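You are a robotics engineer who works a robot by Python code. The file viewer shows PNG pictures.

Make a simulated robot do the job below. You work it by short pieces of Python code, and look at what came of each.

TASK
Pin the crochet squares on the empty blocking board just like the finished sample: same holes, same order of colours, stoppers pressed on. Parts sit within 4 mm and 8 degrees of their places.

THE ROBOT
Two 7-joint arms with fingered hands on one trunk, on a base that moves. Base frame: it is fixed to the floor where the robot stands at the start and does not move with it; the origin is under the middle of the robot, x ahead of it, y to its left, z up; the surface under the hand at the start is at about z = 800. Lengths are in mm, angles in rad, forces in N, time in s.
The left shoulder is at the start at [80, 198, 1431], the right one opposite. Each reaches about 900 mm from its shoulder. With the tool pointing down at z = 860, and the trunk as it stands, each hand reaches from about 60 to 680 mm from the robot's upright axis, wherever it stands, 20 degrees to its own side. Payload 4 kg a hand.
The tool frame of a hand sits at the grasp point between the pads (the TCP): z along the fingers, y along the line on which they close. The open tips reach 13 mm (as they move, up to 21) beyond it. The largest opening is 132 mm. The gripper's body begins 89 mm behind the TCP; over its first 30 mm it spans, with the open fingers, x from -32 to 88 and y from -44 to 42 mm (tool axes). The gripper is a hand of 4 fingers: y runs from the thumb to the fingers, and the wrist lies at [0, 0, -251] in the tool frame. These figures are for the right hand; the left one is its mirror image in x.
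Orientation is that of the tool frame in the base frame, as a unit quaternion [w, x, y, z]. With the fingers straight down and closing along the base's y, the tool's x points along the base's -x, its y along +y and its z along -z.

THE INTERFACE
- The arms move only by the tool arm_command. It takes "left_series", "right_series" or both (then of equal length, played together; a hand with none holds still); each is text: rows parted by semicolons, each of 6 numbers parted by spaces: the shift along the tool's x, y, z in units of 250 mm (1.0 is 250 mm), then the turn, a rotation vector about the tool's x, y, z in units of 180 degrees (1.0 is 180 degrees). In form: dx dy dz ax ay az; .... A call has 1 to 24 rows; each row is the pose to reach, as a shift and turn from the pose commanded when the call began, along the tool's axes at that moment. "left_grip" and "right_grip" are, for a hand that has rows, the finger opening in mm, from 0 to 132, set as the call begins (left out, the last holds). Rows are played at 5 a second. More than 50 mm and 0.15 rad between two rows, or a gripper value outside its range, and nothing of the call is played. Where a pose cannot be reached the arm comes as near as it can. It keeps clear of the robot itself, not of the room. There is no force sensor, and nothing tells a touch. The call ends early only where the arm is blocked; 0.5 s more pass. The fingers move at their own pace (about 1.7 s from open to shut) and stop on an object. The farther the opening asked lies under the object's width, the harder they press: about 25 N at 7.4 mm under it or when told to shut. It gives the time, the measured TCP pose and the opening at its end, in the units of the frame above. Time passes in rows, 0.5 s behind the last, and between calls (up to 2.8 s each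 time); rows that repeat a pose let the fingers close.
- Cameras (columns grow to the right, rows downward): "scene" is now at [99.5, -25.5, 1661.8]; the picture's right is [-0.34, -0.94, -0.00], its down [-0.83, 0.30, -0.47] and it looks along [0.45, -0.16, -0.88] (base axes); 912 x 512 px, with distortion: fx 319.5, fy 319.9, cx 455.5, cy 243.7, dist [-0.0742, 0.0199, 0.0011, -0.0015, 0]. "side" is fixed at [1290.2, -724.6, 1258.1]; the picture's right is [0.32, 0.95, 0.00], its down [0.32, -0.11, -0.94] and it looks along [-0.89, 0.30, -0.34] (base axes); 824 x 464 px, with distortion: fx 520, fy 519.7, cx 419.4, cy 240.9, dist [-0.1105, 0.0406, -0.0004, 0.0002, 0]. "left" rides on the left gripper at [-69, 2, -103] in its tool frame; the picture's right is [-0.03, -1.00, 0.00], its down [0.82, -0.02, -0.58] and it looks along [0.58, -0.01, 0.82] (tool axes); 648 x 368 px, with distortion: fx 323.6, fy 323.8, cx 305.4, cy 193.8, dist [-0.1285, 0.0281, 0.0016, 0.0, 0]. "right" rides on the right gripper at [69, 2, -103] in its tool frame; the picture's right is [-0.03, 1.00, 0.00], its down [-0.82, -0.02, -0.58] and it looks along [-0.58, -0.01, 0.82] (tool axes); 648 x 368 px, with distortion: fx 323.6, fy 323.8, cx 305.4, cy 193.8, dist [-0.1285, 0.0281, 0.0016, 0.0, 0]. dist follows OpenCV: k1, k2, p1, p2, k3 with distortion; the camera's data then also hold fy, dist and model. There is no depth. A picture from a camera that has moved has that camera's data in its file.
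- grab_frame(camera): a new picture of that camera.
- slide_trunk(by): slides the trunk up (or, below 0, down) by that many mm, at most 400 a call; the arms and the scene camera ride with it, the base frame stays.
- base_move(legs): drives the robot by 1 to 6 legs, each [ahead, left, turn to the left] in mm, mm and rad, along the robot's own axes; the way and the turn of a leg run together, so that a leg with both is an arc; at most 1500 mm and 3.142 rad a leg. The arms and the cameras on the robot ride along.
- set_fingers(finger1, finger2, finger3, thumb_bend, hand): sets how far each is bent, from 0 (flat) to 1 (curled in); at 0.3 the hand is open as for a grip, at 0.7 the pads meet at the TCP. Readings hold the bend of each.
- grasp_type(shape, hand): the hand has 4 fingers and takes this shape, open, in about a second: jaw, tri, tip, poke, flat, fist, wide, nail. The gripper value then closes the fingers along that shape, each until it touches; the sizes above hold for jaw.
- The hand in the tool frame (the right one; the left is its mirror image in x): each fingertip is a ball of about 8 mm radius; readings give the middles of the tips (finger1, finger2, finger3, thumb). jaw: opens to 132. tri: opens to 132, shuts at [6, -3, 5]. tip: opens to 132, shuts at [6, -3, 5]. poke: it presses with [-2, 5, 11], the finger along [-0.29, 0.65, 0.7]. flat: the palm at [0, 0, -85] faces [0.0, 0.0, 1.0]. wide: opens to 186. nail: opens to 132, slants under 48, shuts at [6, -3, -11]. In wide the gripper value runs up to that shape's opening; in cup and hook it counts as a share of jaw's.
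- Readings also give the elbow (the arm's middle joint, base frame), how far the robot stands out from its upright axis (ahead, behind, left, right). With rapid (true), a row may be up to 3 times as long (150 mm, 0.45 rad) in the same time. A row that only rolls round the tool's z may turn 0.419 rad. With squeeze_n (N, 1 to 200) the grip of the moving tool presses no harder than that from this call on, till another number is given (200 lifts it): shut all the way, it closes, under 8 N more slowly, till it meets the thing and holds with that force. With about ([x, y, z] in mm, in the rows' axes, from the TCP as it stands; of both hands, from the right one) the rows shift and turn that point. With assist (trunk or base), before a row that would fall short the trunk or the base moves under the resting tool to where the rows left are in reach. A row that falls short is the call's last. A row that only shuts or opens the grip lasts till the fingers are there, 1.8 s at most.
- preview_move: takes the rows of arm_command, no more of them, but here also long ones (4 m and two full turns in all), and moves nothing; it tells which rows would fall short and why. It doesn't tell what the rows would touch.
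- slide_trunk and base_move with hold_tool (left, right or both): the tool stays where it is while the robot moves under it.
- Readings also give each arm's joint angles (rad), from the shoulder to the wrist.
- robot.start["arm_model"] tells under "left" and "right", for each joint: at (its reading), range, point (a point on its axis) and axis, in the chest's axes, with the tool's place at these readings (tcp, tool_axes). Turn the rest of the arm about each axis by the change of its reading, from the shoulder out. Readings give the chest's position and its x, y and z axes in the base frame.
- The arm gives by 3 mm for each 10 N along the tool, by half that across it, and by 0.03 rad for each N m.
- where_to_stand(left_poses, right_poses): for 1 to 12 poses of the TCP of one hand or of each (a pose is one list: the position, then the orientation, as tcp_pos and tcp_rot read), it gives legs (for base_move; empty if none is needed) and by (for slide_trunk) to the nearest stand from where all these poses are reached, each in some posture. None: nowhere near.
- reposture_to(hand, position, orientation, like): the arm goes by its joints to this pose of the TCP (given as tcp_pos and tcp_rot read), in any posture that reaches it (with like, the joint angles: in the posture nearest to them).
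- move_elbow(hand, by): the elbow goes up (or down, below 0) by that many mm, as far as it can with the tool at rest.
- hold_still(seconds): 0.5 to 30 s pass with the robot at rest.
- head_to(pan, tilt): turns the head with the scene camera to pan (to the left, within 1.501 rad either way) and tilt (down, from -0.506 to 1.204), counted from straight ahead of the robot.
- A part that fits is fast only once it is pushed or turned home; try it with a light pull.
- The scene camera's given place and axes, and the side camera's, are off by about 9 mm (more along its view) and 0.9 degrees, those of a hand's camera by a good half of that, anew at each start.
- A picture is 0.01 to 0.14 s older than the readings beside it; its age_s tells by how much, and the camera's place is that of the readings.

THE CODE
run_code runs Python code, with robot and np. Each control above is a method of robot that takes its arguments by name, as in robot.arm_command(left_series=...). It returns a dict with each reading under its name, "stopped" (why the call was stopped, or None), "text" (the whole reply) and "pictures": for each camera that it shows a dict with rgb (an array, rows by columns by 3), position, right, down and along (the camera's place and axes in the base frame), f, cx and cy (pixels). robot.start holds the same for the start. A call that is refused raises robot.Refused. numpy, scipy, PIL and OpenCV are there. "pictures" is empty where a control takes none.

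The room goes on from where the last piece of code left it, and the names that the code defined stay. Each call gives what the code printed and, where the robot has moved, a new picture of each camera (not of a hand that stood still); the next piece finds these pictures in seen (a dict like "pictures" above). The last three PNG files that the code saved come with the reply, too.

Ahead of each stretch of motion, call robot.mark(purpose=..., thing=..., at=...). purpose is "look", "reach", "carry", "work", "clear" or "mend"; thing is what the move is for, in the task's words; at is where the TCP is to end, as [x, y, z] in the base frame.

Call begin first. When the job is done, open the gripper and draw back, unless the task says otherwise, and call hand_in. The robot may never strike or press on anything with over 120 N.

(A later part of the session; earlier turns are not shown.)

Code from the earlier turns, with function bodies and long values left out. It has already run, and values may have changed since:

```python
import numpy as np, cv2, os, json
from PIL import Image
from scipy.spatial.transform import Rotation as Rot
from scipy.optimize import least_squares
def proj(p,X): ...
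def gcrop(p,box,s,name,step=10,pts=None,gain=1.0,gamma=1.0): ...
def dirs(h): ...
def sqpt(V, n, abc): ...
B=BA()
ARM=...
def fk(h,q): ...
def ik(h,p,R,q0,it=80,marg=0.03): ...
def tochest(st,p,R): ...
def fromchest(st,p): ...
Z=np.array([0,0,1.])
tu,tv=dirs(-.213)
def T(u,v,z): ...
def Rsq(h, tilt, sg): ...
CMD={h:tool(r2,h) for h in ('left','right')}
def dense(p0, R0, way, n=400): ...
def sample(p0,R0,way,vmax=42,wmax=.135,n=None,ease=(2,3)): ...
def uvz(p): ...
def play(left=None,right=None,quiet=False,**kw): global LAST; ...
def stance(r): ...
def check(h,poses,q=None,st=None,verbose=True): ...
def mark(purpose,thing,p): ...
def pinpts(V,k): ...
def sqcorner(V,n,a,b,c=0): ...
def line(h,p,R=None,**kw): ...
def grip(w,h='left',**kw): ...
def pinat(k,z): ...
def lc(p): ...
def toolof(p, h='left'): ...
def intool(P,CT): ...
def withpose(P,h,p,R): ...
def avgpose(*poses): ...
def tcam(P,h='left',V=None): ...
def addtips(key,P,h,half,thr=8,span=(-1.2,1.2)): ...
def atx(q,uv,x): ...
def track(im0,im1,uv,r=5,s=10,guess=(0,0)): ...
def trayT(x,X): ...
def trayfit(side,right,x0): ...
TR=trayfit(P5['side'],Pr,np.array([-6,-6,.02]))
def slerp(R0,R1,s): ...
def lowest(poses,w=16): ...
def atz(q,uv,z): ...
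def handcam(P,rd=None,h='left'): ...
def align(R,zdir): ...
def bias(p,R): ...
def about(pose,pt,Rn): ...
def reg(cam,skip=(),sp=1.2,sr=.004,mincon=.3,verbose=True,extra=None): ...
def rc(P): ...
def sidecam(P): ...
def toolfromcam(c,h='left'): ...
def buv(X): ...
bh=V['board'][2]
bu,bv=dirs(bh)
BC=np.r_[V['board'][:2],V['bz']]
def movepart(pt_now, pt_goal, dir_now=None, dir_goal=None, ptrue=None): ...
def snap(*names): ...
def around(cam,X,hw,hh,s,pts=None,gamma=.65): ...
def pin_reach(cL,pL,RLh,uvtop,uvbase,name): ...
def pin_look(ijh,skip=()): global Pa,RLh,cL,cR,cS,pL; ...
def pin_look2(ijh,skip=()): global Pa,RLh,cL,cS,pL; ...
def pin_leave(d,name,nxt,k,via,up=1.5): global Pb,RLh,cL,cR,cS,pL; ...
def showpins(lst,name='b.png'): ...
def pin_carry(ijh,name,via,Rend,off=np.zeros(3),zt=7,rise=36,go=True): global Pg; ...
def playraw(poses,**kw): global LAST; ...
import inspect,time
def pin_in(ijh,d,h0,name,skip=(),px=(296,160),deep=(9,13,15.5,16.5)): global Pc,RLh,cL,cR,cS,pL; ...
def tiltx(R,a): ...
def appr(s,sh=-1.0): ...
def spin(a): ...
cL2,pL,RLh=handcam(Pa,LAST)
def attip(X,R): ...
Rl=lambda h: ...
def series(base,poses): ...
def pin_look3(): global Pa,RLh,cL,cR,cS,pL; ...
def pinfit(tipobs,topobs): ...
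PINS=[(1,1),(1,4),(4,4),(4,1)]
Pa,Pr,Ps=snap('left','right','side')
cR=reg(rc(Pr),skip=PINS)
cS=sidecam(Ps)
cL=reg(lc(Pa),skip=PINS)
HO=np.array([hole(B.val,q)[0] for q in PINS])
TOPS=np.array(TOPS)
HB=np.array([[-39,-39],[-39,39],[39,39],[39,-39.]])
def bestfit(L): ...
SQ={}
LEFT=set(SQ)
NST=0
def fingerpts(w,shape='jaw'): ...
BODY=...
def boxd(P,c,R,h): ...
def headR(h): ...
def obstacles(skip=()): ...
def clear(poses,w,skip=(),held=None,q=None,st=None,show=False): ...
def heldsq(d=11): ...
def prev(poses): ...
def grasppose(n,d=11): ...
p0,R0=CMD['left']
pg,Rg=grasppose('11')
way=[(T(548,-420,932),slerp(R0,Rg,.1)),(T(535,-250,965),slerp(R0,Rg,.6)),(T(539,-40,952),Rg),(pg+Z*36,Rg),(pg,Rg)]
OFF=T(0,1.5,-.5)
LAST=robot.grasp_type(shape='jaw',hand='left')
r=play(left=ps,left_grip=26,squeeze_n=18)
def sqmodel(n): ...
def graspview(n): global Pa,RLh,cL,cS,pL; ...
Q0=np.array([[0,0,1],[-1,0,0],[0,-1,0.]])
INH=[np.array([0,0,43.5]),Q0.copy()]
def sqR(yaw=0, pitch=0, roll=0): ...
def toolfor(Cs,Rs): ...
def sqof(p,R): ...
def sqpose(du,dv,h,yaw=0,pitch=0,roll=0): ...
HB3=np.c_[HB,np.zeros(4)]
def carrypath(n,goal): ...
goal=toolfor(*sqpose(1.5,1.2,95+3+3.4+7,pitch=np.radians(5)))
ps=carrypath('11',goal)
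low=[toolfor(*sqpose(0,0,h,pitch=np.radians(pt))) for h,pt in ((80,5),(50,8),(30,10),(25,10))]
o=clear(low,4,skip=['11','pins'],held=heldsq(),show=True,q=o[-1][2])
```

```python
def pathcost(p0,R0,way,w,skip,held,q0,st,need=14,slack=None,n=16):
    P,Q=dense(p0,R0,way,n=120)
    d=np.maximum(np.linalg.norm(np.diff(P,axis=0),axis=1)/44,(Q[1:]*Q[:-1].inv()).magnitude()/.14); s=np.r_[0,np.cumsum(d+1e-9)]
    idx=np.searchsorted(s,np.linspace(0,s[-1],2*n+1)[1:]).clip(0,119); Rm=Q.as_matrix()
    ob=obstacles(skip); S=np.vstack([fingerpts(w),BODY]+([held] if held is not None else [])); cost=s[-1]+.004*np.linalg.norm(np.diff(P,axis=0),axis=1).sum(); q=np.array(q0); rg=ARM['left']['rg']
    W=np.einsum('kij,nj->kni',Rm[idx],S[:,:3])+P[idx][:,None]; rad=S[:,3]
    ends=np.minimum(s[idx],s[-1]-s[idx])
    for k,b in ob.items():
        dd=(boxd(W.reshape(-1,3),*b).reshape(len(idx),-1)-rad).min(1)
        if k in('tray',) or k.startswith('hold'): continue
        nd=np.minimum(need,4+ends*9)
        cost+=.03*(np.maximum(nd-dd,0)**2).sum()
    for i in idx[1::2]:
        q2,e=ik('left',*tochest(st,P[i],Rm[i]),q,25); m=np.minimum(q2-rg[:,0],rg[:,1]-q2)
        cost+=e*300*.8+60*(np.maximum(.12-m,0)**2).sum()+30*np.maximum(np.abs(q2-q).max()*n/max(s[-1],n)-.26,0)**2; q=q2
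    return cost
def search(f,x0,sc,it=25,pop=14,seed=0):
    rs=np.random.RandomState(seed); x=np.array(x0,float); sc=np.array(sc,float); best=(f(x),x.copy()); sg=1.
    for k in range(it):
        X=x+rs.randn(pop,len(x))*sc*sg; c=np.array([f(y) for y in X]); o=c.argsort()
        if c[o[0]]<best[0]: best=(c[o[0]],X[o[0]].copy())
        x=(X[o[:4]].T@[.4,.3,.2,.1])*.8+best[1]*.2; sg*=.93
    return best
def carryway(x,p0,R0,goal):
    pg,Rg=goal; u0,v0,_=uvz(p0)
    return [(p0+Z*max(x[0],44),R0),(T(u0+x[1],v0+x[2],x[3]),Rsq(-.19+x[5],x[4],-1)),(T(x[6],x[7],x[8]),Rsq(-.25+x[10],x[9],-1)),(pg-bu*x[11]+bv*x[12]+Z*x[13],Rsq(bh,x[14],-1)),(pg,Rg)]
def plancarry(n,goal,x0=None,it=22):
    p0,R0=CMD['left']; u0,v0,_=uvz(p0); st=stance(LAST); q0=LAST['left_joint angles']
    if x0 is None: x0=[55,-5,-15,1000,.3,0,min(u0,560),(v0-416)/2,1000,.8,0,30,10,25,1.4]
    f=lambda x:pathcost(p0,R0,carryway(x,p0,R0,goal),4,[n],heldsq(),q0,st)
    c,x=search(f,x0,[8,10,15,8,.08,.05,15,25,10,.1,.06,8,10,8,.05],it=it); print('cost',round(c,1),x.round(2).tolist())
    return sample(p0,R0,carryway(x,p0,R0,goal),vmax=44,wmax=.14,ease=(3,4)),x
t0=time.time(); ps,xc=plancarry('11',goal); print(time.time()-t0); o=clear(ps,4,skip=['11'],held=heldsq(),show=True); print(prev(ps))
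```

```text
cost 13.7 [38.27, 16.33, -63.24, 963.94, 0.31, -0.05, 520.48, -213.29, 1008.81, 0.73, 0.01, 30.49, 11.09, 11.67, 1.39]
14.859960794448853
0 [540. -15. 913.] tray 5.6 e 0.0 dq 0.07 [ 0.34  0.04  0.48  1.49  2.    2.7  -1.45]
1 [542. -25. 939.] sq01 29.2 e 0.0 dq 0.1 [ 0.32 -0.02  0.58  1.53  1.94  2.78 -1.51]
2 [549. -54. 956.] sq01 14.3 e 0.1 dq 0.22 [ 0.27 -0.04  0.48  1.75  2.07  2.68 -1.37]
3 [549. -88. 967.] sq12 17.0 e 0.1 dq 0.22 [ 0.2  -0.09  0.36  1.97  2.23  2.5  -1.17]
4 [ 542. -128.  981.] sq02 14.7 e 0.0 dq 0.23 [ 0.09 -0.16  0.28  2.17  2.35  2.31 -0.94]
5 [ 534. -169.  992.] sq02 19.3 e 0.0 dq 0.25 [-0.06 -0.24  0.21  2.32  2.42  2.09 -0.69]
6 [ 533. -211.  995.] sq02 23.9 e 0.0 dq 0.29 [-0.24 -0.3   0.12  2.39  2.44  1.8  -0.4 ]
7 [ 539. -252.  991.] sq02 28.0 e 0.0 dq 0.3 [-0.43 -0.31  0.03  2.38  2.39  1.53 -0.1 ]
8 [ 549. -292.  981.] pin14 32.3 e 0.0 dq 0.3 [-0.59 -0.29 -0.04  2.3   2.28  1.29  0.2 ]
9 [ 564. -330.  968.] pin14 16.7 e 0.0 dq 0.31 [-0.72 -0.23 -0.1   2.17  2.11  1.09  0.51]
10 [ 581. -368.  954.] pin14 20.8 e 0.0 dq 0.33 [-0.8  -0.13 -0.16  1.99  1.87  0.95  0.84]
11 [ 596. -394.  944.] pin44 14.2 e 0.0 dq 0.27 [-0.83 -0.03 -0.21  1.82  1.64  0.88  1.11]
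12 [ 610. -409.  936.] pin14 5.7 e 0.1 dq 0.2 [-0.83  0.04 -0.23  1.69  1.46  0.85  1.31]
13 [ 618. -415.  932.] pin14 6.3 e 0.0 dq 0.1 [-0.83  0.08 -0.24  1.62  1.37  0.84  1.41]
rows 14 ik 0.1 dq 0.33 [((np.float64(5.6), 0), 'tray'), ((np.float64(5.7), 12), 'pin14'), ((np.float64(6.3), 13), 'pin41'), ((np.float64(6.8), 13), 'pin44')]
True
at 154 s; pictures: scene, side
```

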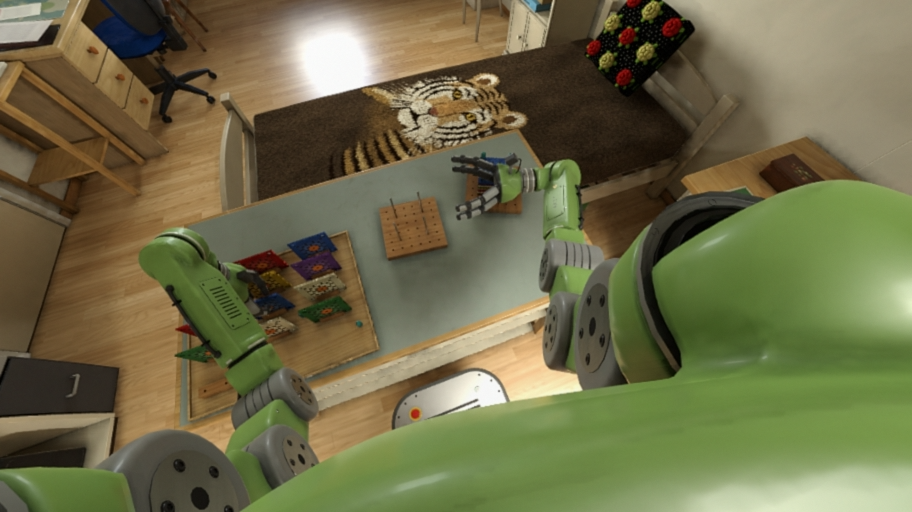

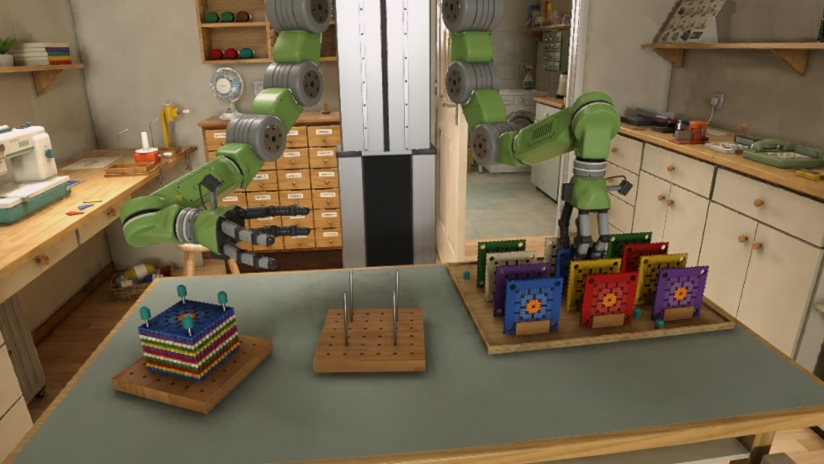

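```python
def plancarry(n,goal,x0=None,it=22,need=19):
    p0,R0=CMD['left']; p1=p0+Z*22; u0,v0,_=uvz(p0); st=stance(LAST); q0=LAST['left_joint angles']
    if x0 is None: x0=[30,5,-45,985,.3,0,min(u0,560)-15,(v0-416)/2,1005,.75,0,36,6,16,1.4]
    def way(x):
        w=carryway(x,p0,R0,goal); w[0]=(p1+Z*max(x[0],24),R0); w[3]=(goal[0]-bu*max(x[11],34)+bv*min(x[12],6)+Z*max(x[13],10),w[3][1]); return w
    f=lambda x:pathcost(p1,R0,way(x),4,[n],heldsq(),q0,st,need=need)
    c,x=search(f,x0,[8,10,15,8,.08,.05,15,25,10,.1,.06,8,6,8,.05],it=it); print('cost',round(c,1),x.round(2).tolist())
    return [(p0+Z*7,R0),(p1,R0)]+sample(p1,R0,way(x),vmax=42,wmax=.135,ease=(1.5,4)),x
ps,xc=plancarry('11',goal); o=clear(ps,4,skip=['11'],held=heldsq()); ok=prev(ps); print([uvz(p).round(0).tolist() for p,R in ps])
if ok:
    mark('reach','blue square',CMD['left'][0]); r=grip(0,squeeze_n=18); print(r['left_fingertips'])
    Pg,=snap('left'); 
    if 2<r['left_gripper_width']<8:
        mark('carry','blue square',goal[0]); LEFT.discard('11'); r=play(left=ps); print(r['left_fingertips'])
    Pa,Pr,Ps=snap('left','right','side'); Image.fromarray(Pr['rgb']).save('b.png')
```

```text
cost 13.9 [16.4, 7.33, -44.39, 988.69, 0.3, 0.01, 546.62, -134.1, 1016.98, 0.53, 0.03, 28.96, 6.03, 4.47, 1.41]
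rows 16 ik 0.1 dq 0.33 [((np.float64(-1.8), 0), 'tray'), ((np.float64(6.2), 14), 'pin14'), ((np.float64(6.3), 15), 'pin41'), ((np.float64(6.8), 15), 'pin44')]
[[540.0, -14.0, 905.0], [540.0, -14.0, 920.0], [541.0, -21.0, 946.0], [544.0, -40.0, 970.0], [546.0, -64.0, 988.0], [547.0, -99.0, 1004.0], [549.0, -139.0, 1006.0], [554.0, -178.0, 1001.0], [559.0, -217.0, 993.0], [564.0, -256.0, 983.0], [570.0, -294.0, 973.0], [577.0, -332.0, 962.0], [587.0, -369.0, 951.0], [598.0, -396.0, 942.0], [610.0, -411.0, 935.0], [618.0, -415.0, 932.0]]
t=155.7 left uvz [538.4 -13.2 899.3] err [-1.2  0.8  1.1] [-1. -2.  2.] w 0.4 q [0.344, 0.051, 0.429, 1.511, 2.054, 2.632, -1.398] chest 1359.9
[[-18.1, 8.4, 6.7], [18.1, 9.3, 4.8], [17.9, -7.6, 5.5], [-18.5, -8.8, 5.3]]
at 156 s; pictures: scene, left, side, b.png
```

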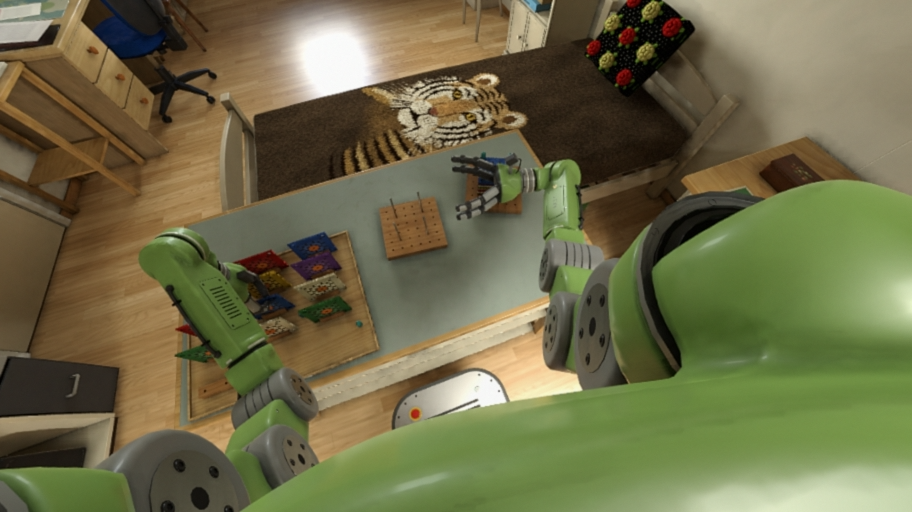

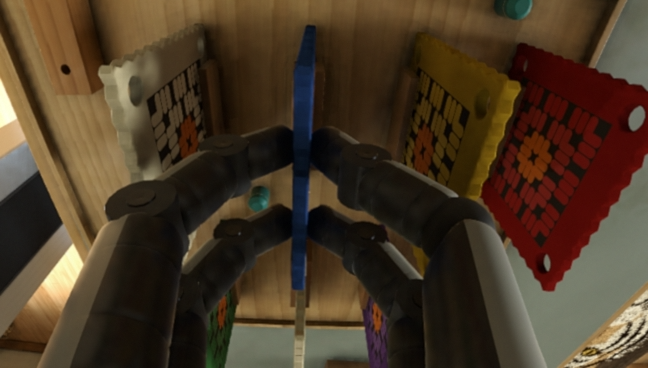

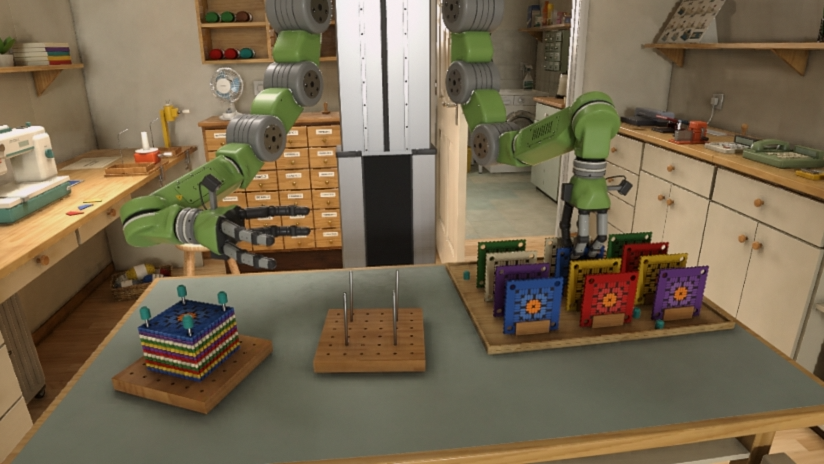

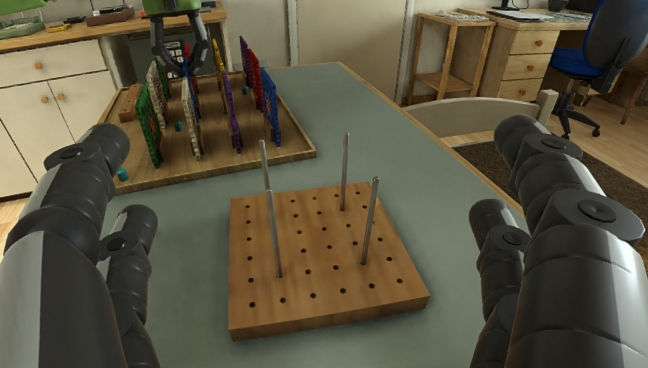

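```python
mark('carry','blue square',goal[0]); LEFT.discard('11'); r=play(left=ps); print(r['left_fingertips'])
Pa,Pr,Ps=snap('left','right','side'); Image.fromarray(Pr['rgb']).save('b.png')
```

```text
t=160.0 left uvz [ 618.3 -414.2  932.9] err [0.1 0.9 0.5] [ 1.  5. -0.] w 0.0 q [-0.824, 0.056, -0.202, 1.623, 1.379, 0.834, 1.398] chest 1360.6
[[-18.7, 7.8, 4.8], [18.7, 8.1, 5.0], [17.9, -7.6, 5.5], [-17.6, -6.7, 4.9]]
at 160 s; pictures: scene, left, side, b.png
```

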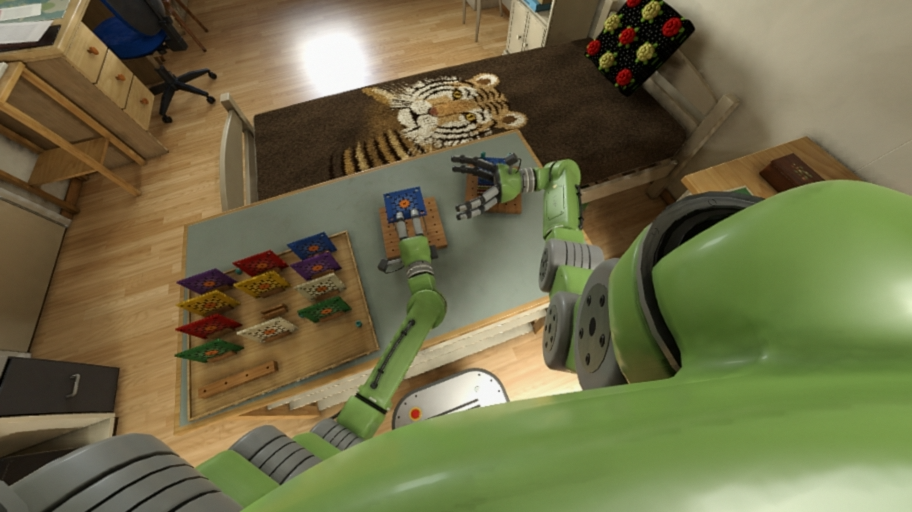

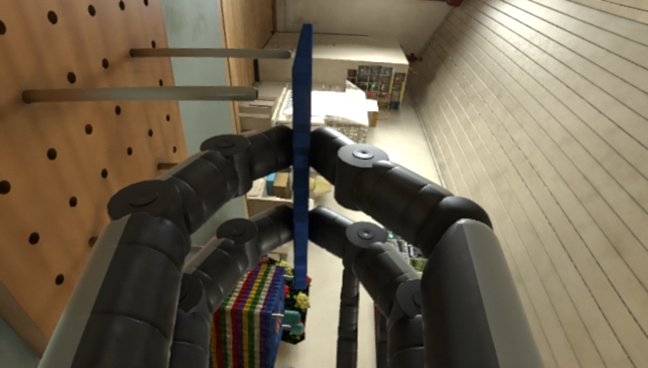

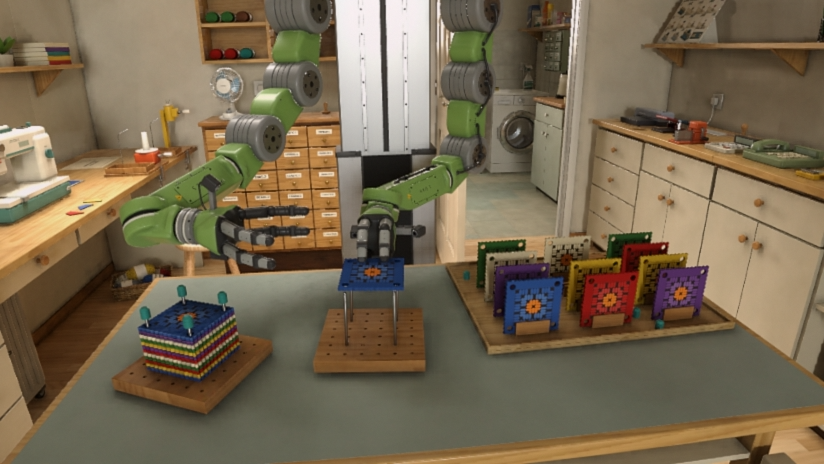

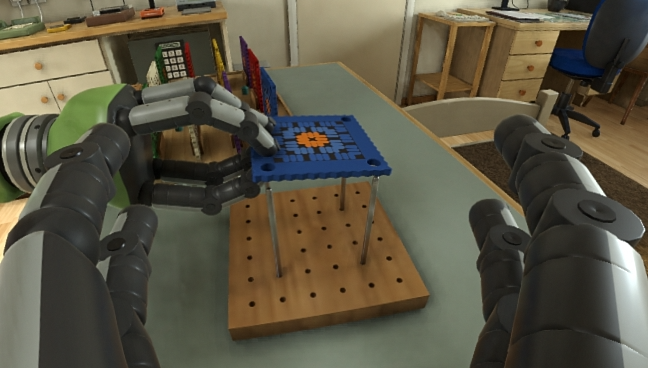

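```python
def drawpts(img,box,s,uv,col=(255,0,255)):
    for q in uv:
        x,y=(q[0]-box[0]+.5)*s,(q[1]-box[1]+.5)*s
        if np.isfinite(x) and abs(x)<1e4 and abs(y)<1e4: cv2.circle(img,(int(x),int(y)),1,col,-1)
ang=np.linspace(0,2*np.pi,16,endpoint=False); RING=np.c_[np.cos(ang),np.sin(ang),0*ang]
def sqrings(Cs,Rs,rad=5): return np.vstack([Cs+(h+RING*rad+[0,0,3])@Rs.T for h in HB3]+[Cs+np.array([[0,0,3.]])@Rs.T])
def sqcorners(Cs,Rs): return Cs+np.array([[a*48,b*48,c*3] for a in(-1,1) for b in(-1,1) for c in(-1,1)])@Rs.T
def sqview(Cs,Rs,name='a.png',tops=None):
    ims=[]
    for c,(hw,hh,s) in ((cR,(76,42,9)),(cS,(38,21,18))):
        u=proj(c,Cs)[0].round().astype(int)+[2 if c is cR else 0,5 if c is cR else 1]; box=(u[0]-hw,u[1]-hh,u[0]+hw,u[1]+hh)
        im=gcrop(c,box,s,None,10 if c is cR else 5,gamma=.6); drawpts(im,box,s,proj(c,sqrings(Cs,Rs))); drawpts(im,box,s,proj(c,sqcorners(Cs,Rs)),(255,255,0))
        if tops is not None: drawpts(im,box,s,proj(c,tops),(255,0,0))
        ims.append(im)
    Image.fromarray(np.vstack(ims)).save(name)
cR=reg(rc(Pr),skip=PINS); cS=sidecam(Ps); cL=reg(lc(Pa),skip=PINS); pL,RLh=toolfromcam(cL); print('tool-cmd',uvz(pL-CMD['left'][0]),Rot.from_matrix(RLh@CMD['left'][1].T).as_rotvec()*1000)
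Cs,Rs=sqof(pL,RLh); print(buv(Cs)-buv(BC)); sqview(Cs,Rs,tops=TOPS)
box=(240,10,340,300); im=gcrop(cL,box,4,None,10,gamma=.6); drawpts(im,box,4,proj(cL,sqcorners(Cs,Rs)),(255,255,0)); drawpts(im,box,4,proj(cL,TOPS),(255,0,0)); Image.fromarray(im).save('b.png')
```

```text
reg n 27 rms 0.0625 d [-0.7  1.   1.4] [ 3.2 -0.7 -2.5]
reg n 16 rms 0.1 d [-2.8 -1.  -1.4] [ 2.8 -0.9  2.7]
tool-cmd [-1.79  3.56 -0.96] [-2.47  4.9  -2.38]
[ -0.66   4.45 107.27]
at 160 s; pictures: a.png, b.png
```

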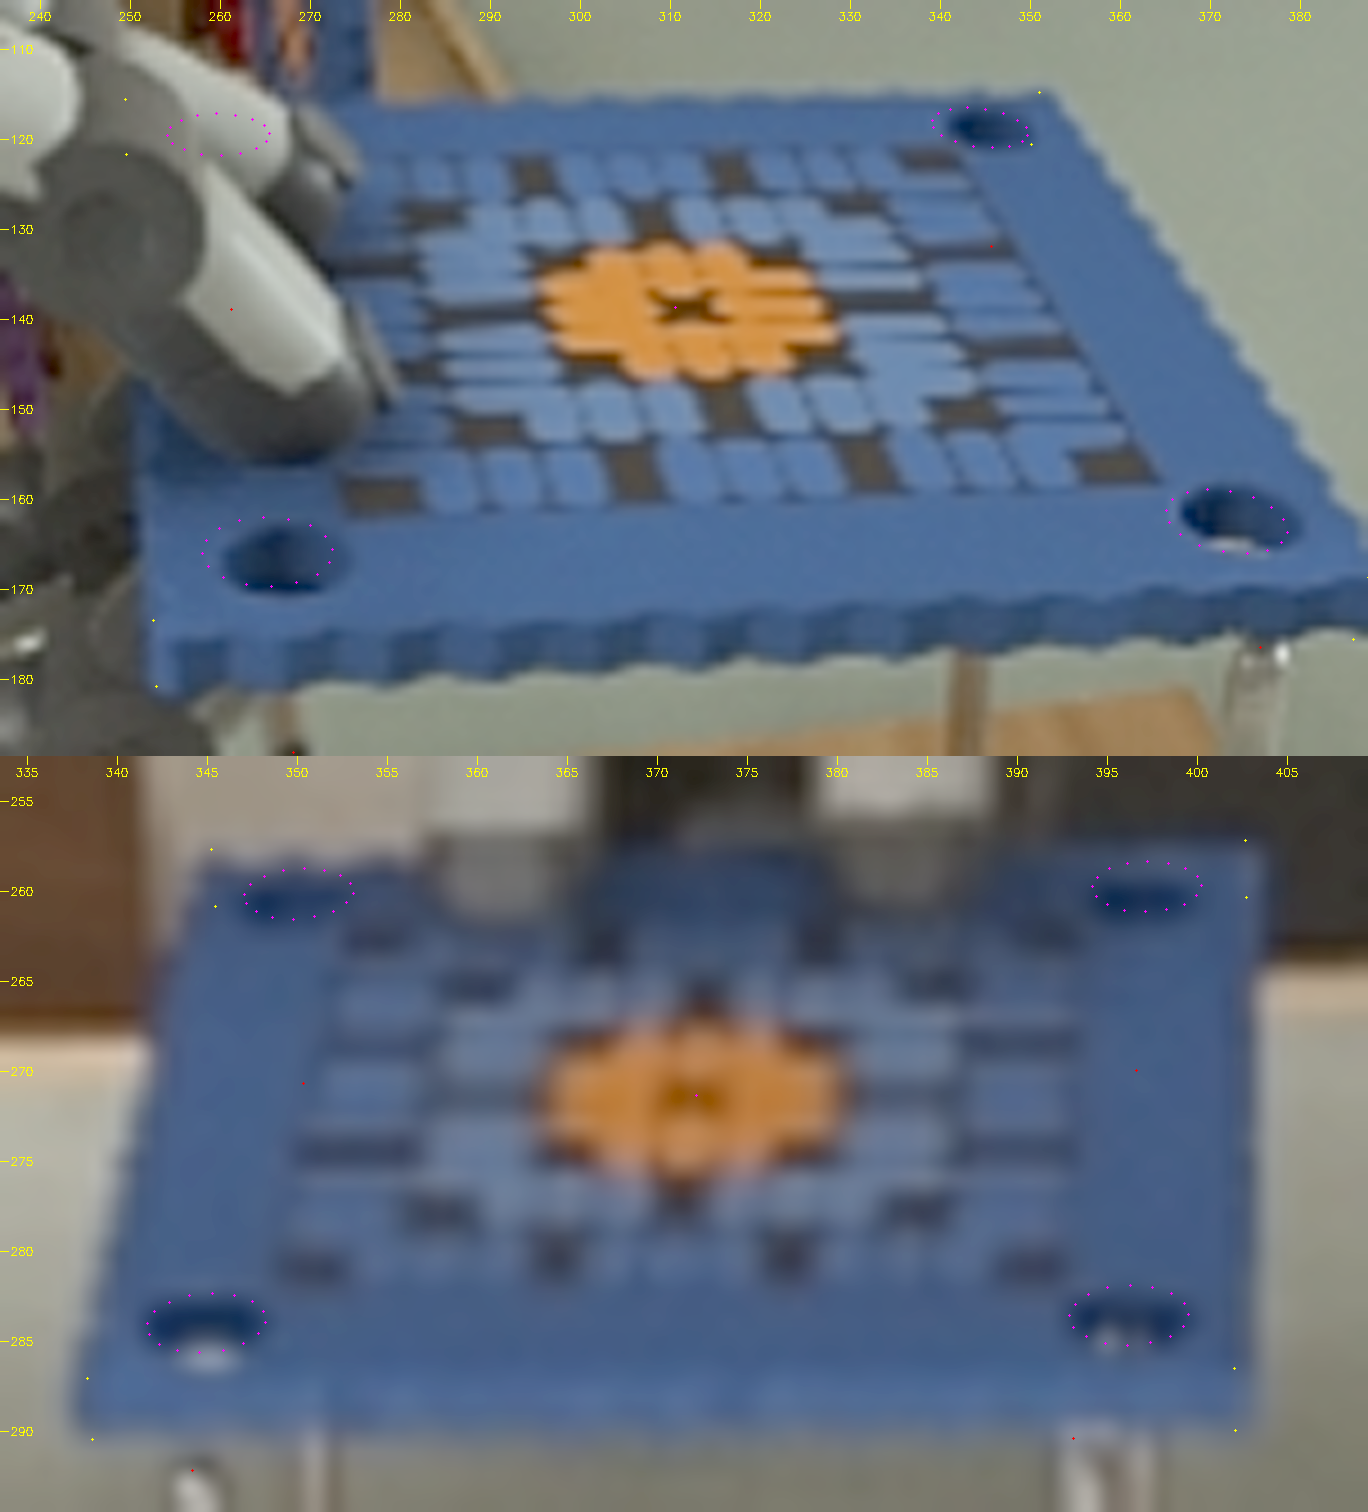

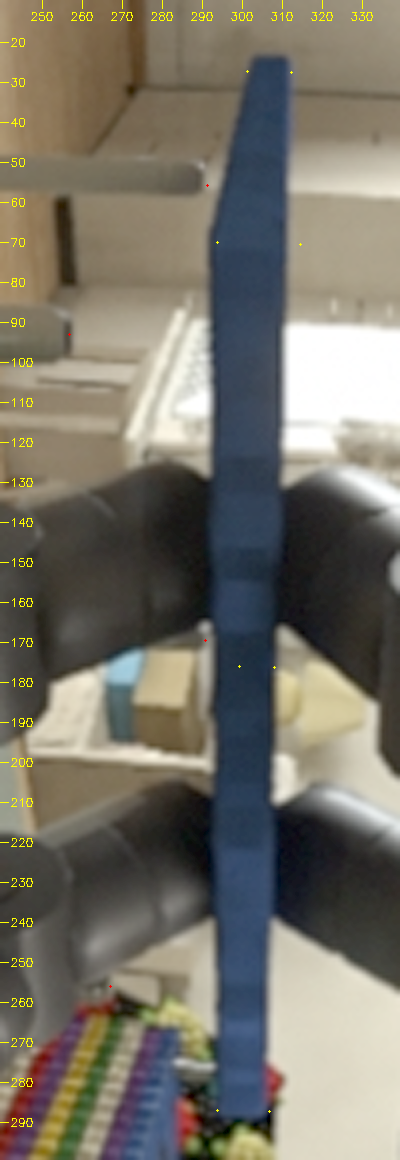

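```python
def pert(Cs,Rs,x): return Cs+headR(bh)@x[:3],Rot.from_rotvec(headR(bh)@x[3:]).as_matrix()@Rs
def sqinfo(Cs,Rs,txt=''):
    e=Rot.from_matrix(headR(bh).T@Rs).as_euler('ZYX'); print(txt,'centre',(buv(Cs)-buv(BC)).round(2),'yaw,pitch,roll',np.degrees(e).round(2))
FT=np.vstack([HB3+[0,0,3],[[0,0,3]]])
obs=[(cR,0,(267.3,166.3)),(cR,3,(373.5,162.2)),(cR,2,(345.8,118.8)),(cR,4,(311.8,138.6)),(cS,3,(345.0,284.2)),(cS,2,(396.2,283.8)),(cS,1,(397.1,260.0)),(cS,0,(350.0,260.5)),(cS,4,(372.0,271.5))]
def f(x):
    C_,R_=pert(Cs,Rs,x); return np.concatenate([(proj(c,C_+R_@FT[i])[0]-u)/.25 for c,i,u in obs]+[x[:3]/3,x[3:]/.02])
s=least_squares(f,np.zeros(6),x_scale=[1,1,1,.01,.01,.01]); print(s.x.round(3),s.fun.round(1)); C1,R1s=pert(Cs,Rs,s.x); sqinfo(Cs,Rs); sqinfo(C1,R1s)
g=np.arange(-46,46.01,.5); GA,GB=np.meshgrid(g,g,indexing='ij'); GP=np.c_[GA.ravel(),GB.ravel(),np.full(GA.size,3.)]
def samp(c,X):
    uv=proj(c,X).astype(np.float32); n=len(uv); m=-(-n//1000)*1000; uv=np.vstack([uv,np.zeros((m-n,2),np.float32)]).reshape(-1,1000,2)
    return cv2.remap(c['rgb'].astype(np.float32),uv[...,0],uv[...,1],cv2.INTER_CUBIC).reshape(-1,3)[:n]
rect=samp(cR,C1+GP@R1s.T).reshape(len(g),len(g),3)
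valid=(GA>-14)|(GB<-30)
st=[];wt=[]
for k in range(4):
    for fl in (0,1):
        a=np.rot90(rect,k); w=np.rot90(valid,k)
        if fl: a=a[::-1]; w=w[::-1]
        st.append(np.where(w[...,None],a,np.nan))
sym=np.nanmedian(np.array(st),0)
Image.fromarray(cv2.resize(np.hstack([rect,sym]).clip(0,255).astype(np.uint8),None,fx=3,fy=3)).save('a.png')
```

```text
[ 1.19 -0.16 -0.12  0.   -0.    0.  ] [-0.8 -0.8  0.   0.1 -1.  -1.   1.   0.4 -0.7  0.5 -0.1  0.2 -0.2  0.6 -0.5  0.4  0.1  0.9  0.4 -0.1 -0.   0.  -0.2  0.1]
 centre [ -0.66   4.45 107.27] yaw,pitch,roll [-0.16  5.22 -0.22]
 centre [  0.53   4.29 107.16] yaw,pitch,roll [-0.02  4.98 -0.21]
at 160 s; pictures: a.png
```

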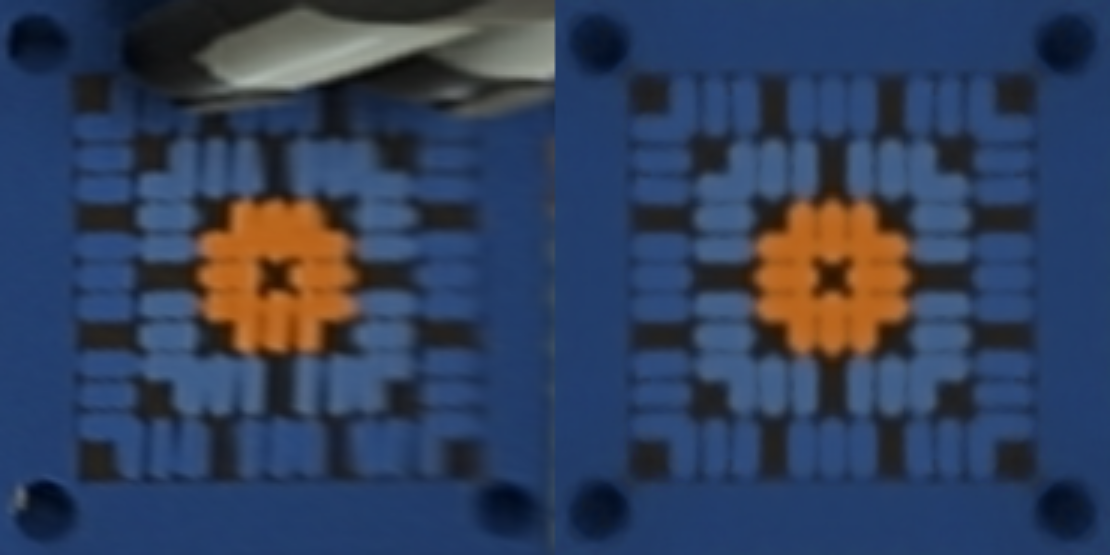

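```python
from scipy.ndimage import gaussian_filter
holem=np.minimum.reduce([np.hypot(GA-a,GB-b) for a,b in HB])
symf=sym.copy(); symf[holem<6.5]=np.median(sym[(np.abs(GA)>36)&(np.abs(GB)<25)],0)
def basis(sa,sb):
    Bs=np.dstack([symf/100,(holem<4.8)*1.]); Bs=gaussian_filter(Bs,(sa*2,sb*2,0)); return np.c_[np.ones(GA.size),Bs.reshape(-1,4)]
BASR=basis(.4,1.0); BASS=basis(2.0,1.0); SUB=((np.arange(GA.size)//len(g))%2==0)&((np.arange(GA.size)%len(g))%2==0)
def sqfit(Cs,Rs,held=True,pri=(2.5,.015),extra=None,cams=None,masks=None,verbose=True):
    A,Bb=GA.ravel(),GB.ravel(); inner=(np.abs(A)<44.5)&(np.abs(Bb)<44.5)&SUB
    if masks is None:
        masks=[inner&((A>-16)|(Bb<-31)),inner&((A>-27)|(np.abs(Bb)>31))] if held else [inner&(holem.ravel()>7)]*2
    cams=cams or [(cR,BASR),(cS,BASS)]; sets=[]
    for (c,Bs),m in zip(cams,masks): sets.append((c,GP[m],Bs[m]))
    W=[np.ones(len(s_[1])) for s_ in sets]; sig=[10,10,10]
    def res(x,raw=False):
        C_,R_=pert(Cs,Rs,x); out=[]
        for (c,P,Bs),w,sg in zip(sets,W,sig):
            I=samp(c,C_+P@R_.T); k=np.linalg.lstsq(Bs*w[:,None],I*w[:,None],rcond=None)[0]; e=I-Bs@k
            out.append(e if raw else (e*w[:,None]).ravel()/sg/8)
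        if raw: return out
        return np.concatenate(out+[x[:3]/pri[0],x[3:]/pri[1]]+([extra(C_,R_)] if extra else []))
    x=np.zeros(6); h=np.array([.2,.2,.2,.004,.004,.004])
    for it in range(14):
        r0=res(x); J=np.array([(res(x+h*e)-res(x-h*e))/(2*hh) for e,hh in zip(np.eye(6),h)]).T
        dx=-np.linalg.lstsq(J,r0,rcond=None)[0]; x=x+dx*min(1,1/max(np.abs(dx[:3]).max(),1e-6))
        es=res(x,True)
        for i,e in enumerate(es):
            n_=np.linalg.norm(e,axis=1); sig[i]=np.median(n_)+.5; W[i]=1/np.sqrt(1+(n_/(2.5*sig[i]))**2)
        if np.abs(dx/h).max()<.05: break
    C_,R_=pert(Cs,Rs,x)
    if verbose: print('fit shift',x[:3].round(2),np.degrees(x[3:]).round(2),'res',np.round(sig[:len(sets)],1),'sd',np.sqrt(np.diag(np.linalg.inv(J.T@J)))[:3].round(2),'it',it); sqinfo(C_,R_)
    return C_,R_
t0=time.time(); C2,R2=sqfit(Cs,Rs); print(time.time()-t0)
def adopt(C_,R_):
    p,R=CMD['left']; INH[0]=R.T@(C_-p); INH[1]=R_.T@R
adopt(C2,R2); print(INH[0])
P5=np.radians(5)
rows=[toolfor(*sqpose(1.9,0.0,h,yaw=.03,pitch=P5)) for h in (104.5,103,100.5,98.2)]
mark('work','blue square',rows[-1][0]); play(left=rows)
def sqlook(name='a.png',held=True,guess=None,view=True,**kw):
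    global cR,cS,cL,Pa,Pr,Ps
    Pa,Pr,Ps=snap('left','right','side'); cR=reg(rc(Pr),skip=PINS+HID); cS=sidecam(Ps)
    C_,R_=sqfit(*(guess or sqof(*CMD['left'])),held=held,**kw)
    if view: sqview(C_,R_,name,tops=TOPS)
    return C_,R_
HID=[]
C2,R2=sqlook()
```

```text
fit shift [ 0.93 -0.37  0.  ] [-0.25 -0.66  0.22] res [5.8 5.5] sd [0.03 0.05 0.03] it 7
 centre [  0.27   4.08 107.27] yaw,pitch,roll [ 0.04  4.56 -0.47]
0.46799516677856445
[-2.88  1.23 42.37]
t=161.1 left uvz [ 619.7 -418.7  924.8] err [0.2 1.9 1.2] [ 1. -2. -1.] w 0.0 q [-0.85, 0.091, -0.209, 1.566, 1.34, 0.897, 1.407] chest 1360.6
reg n 25 rms 0.16 d [-0.6  1.1  1.3] [ 2.9 -0.3 -2.3]
fit shift [-0.66  0.57  0.24] [ 0.23 -0.19  0.02] res [5.5 6.3] sd [0.03 0.06 0.04] it 6
 centre [ 1.24  0.57 98.44] yaw,pitch,roll [1.75 4.8  0.23]
at 161 s; pictures: scene, left, side, a.png
```

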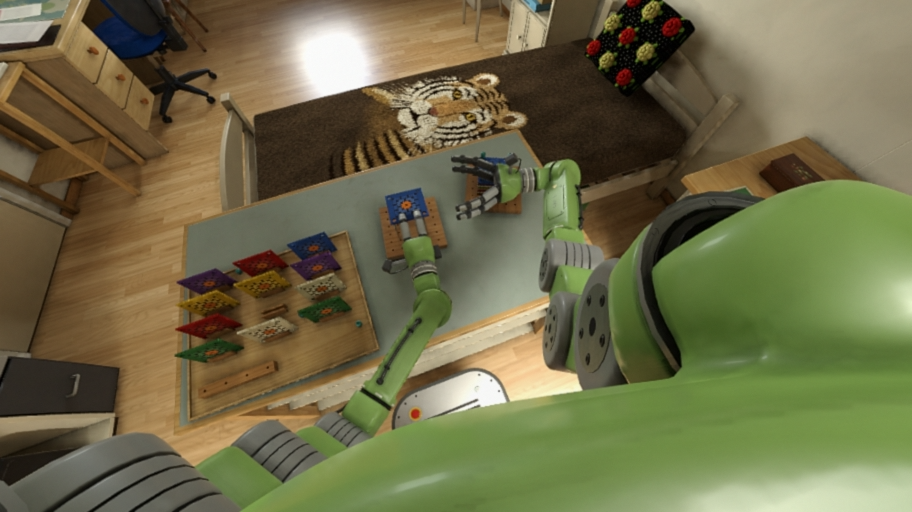

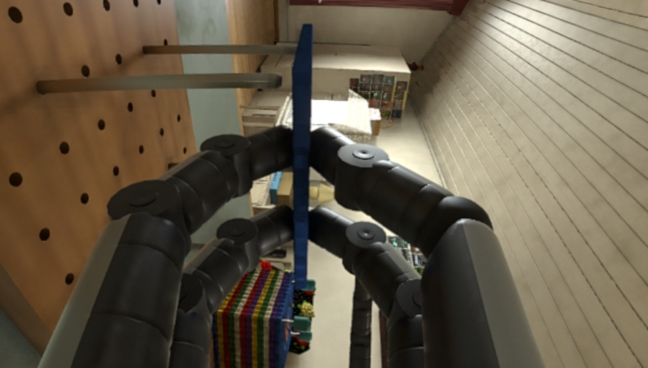

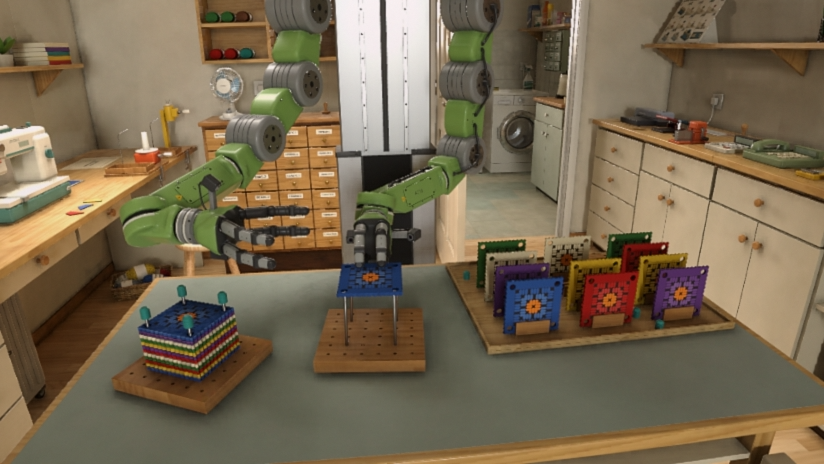

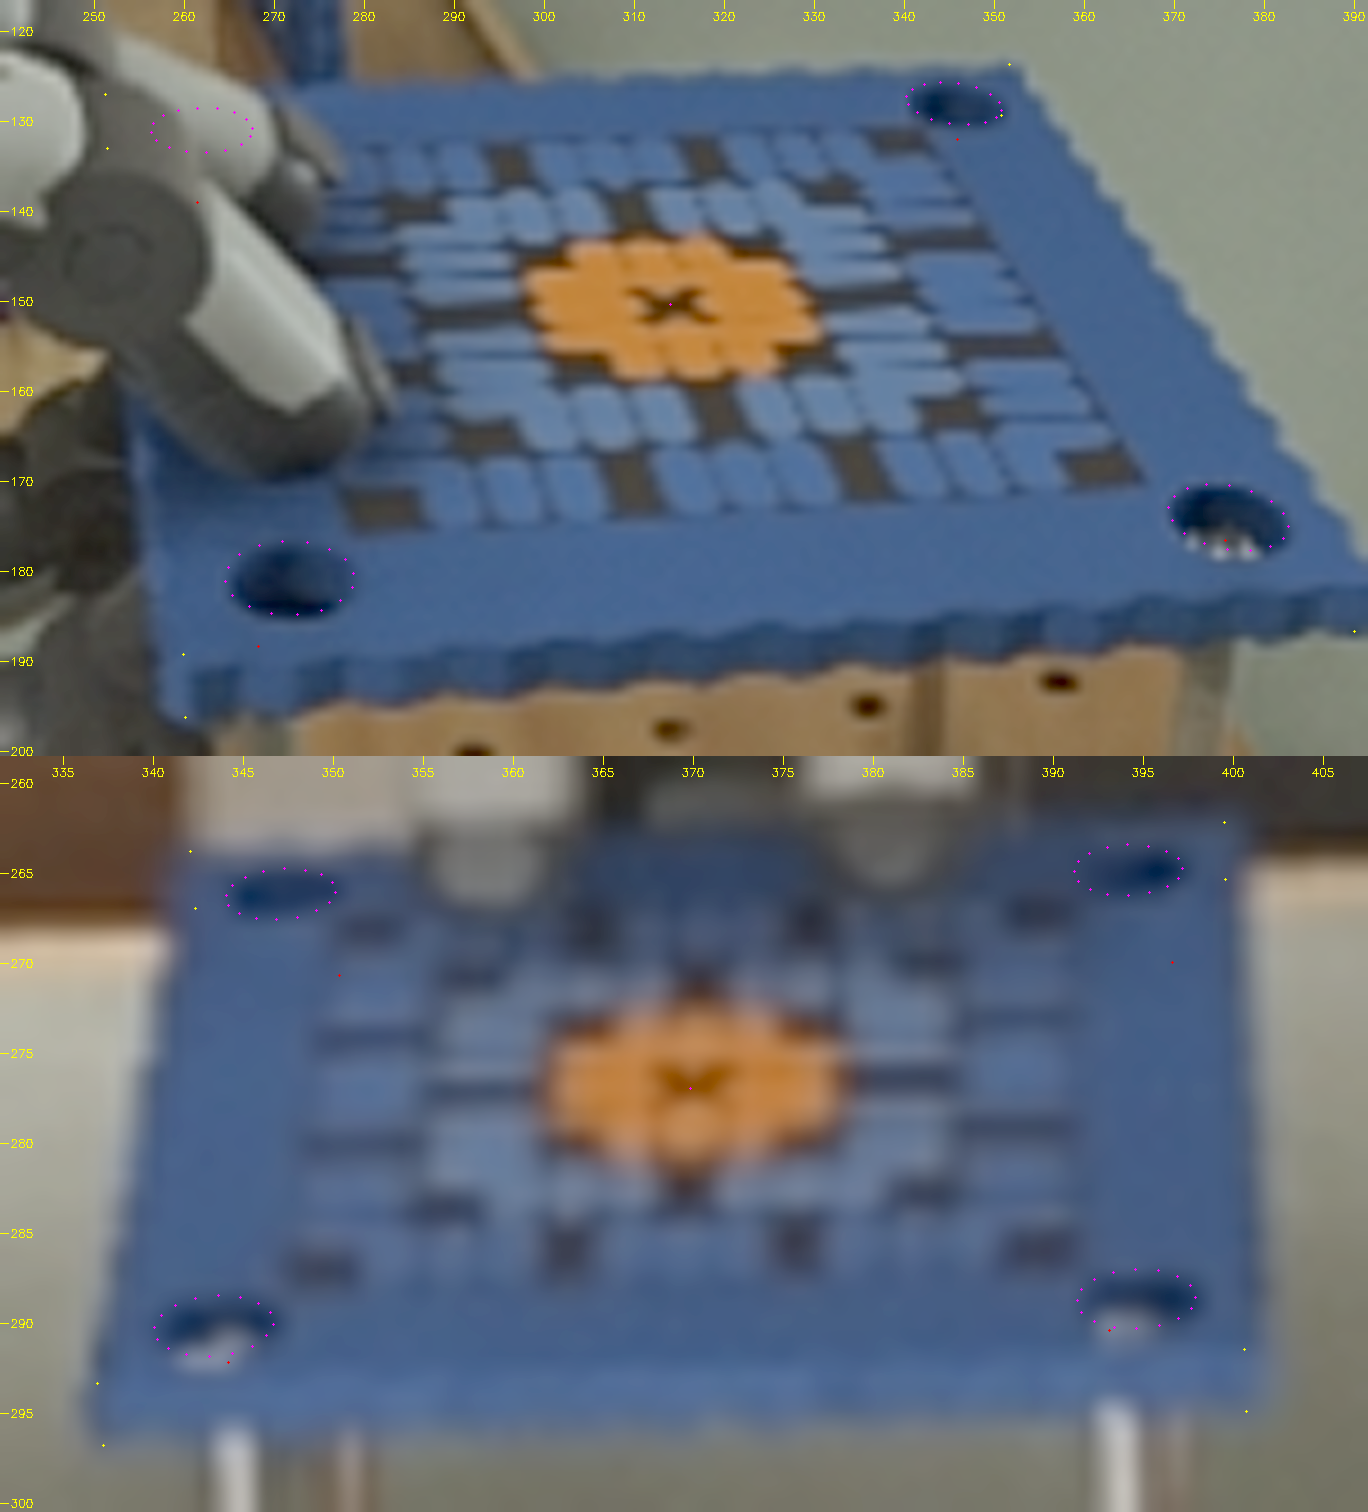

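```python
def sqview(Cs,Rs,name='a.png',tops=None):
    ims=[]
    for c,(hw,hh,s) in ((cR,(80,48,5)),(cS,(40,24,10))):
        u=proj(c,Cs)[0].round().astype(int)+[2 if c is cR else 0,5 if c is cR else 1]; box=(u[0]-hw,u[1]-hh,u[0]+hw,u[1]+hh)
        im=gcrop(c,box,s,None,10,gamma=.6); drawpts(im,box,s,proj(c,sqrings(Cs,Rs))); drawpts(im,box,s,proj(c,sqcorners(Cs,Rs)),(255,255,0))
        if tops is not None: drawpts(im,box,s,proj(c,tops),(255,0,0))
        ims.append(im)
    Image.fromarray(np.hstack(ims)).save(name)
rows=[toolfor(*sqpose(.3,3.2,h,yaw=-.005,pitch=P5)) for h in (97.6,97,94,90,88)]
mark('work','blue square',rows[-1][0]); play(left=rows); C2,R2=sqlook()
```

```text
t=162.3 left uvz [ 617.9 -414.2  914.4] err [-0.3  1.5  1. ] [5. 2. 0.] w 0.0 q [-0.82, 0.073, -0.216, 1.56, 1.319, 0.822, 1.473] chest 1360.6
reg n 22 rms 0.06 d [-0.7  1.   1.4] [ 3.3 -0.7 -2.6]
fit shift [-0.04  0.44  0.54] [-0.12  0.08  0.16] res [5.7 6.9] sd [0.03 0.06 0.04] it 8
 centre [ 0.26  3.64 88.54] yaw,pitch,roll [-0.14  5.08 -0.12]
at 162 s; pictures: scene, left, side, a.png
```

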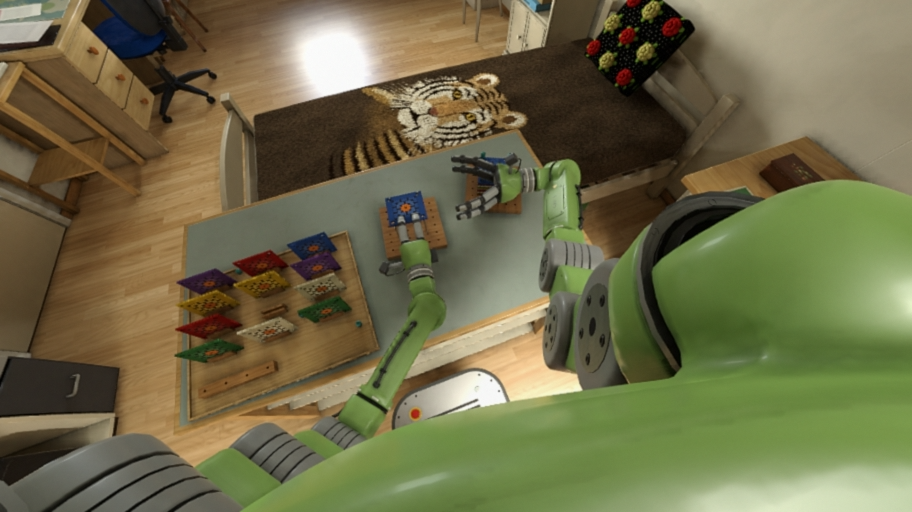

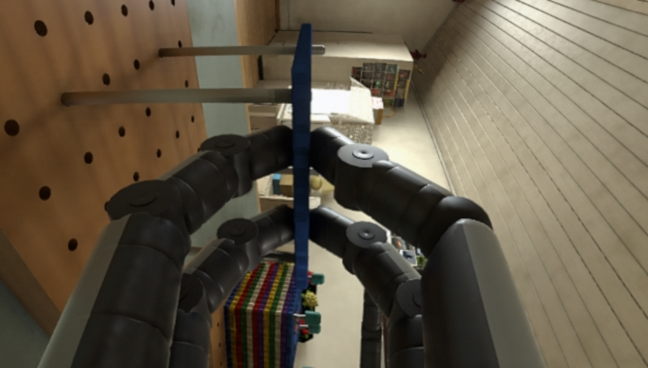

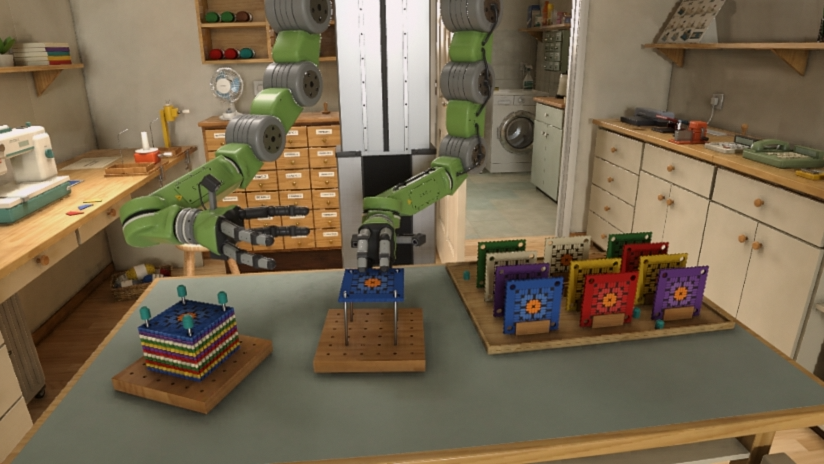

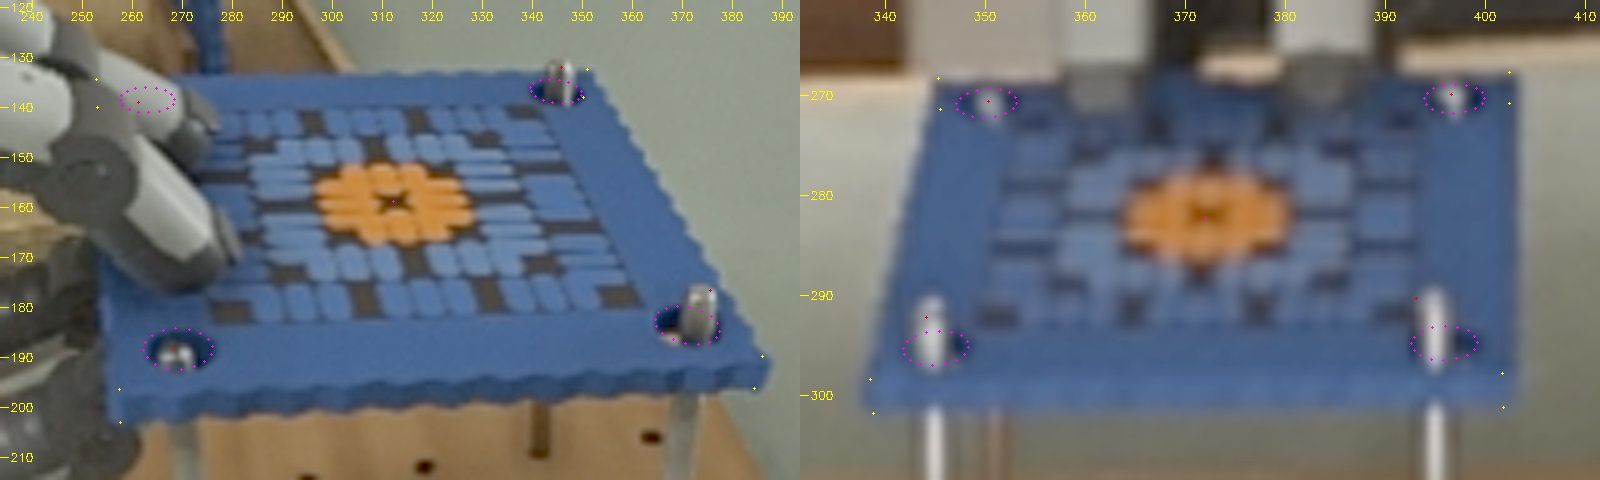

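```python
adopt(C2,R2); D=np.radians
rows=[toolfor(*sqpose(du,dv,h,pitch=D(pt))) for du,dv,h,pt in ((-.6,0,82,5),(-1.3,-2.4,76,5),(-1.3,-2.4,70,5.5),(0,-.3,58,7),(0,0,46,8.5),(0,0,39,9))]
clear(rows,0,skip=['11','pins'],held=heldsq())
mark('work','blue square',rows[-1][0]); play(left=rows); C2,R2=sqlook(view=False)
def topsview(name='b.png'):
    Image.fromarray(np.vstack([np.hstack([around(c,h+Z*95,9,9,14,[h+Z*95]) for h in HO]) for c in (cR,cS)])).save(name)
topsview(); Image.fromarray(Pr['rgb']).save('c.png')
```

```text
rows 6 ik 0.1 dq 0.05 [((np.float64(12.3), 5), 'board'), ((np.float64(32.2), 5), 'table'), ((np.float64(74.2), 1), 'right'), ((np.float64(86.2), 5), 'tray')]
t=164.0 left uvz [ 618.9 -417.4  867. ] err [0.9 2.1 0.3] [-2.  1. -2.] w 0.0 q [-0.826, 0.129, -0.243, 1.422, 1.295, 0.822, 1.566] chest 1360.6
reg n 10 rms 0.085 d [-0.4  1.   1.3] [ 3.2  0.  -2.8]
fit shift [-0.03  0.08 -0.07] [-0.13  0.03  0.04] res [7.5 9.1] sd [0.04 0.06 0.06] it 3
 centre [-0.03  0.08 38.93] yaw,pitch,roll [ 0.02  9.03 -0.13]
at 164 s; pictures: scene, left, side, b.png, c.png
```

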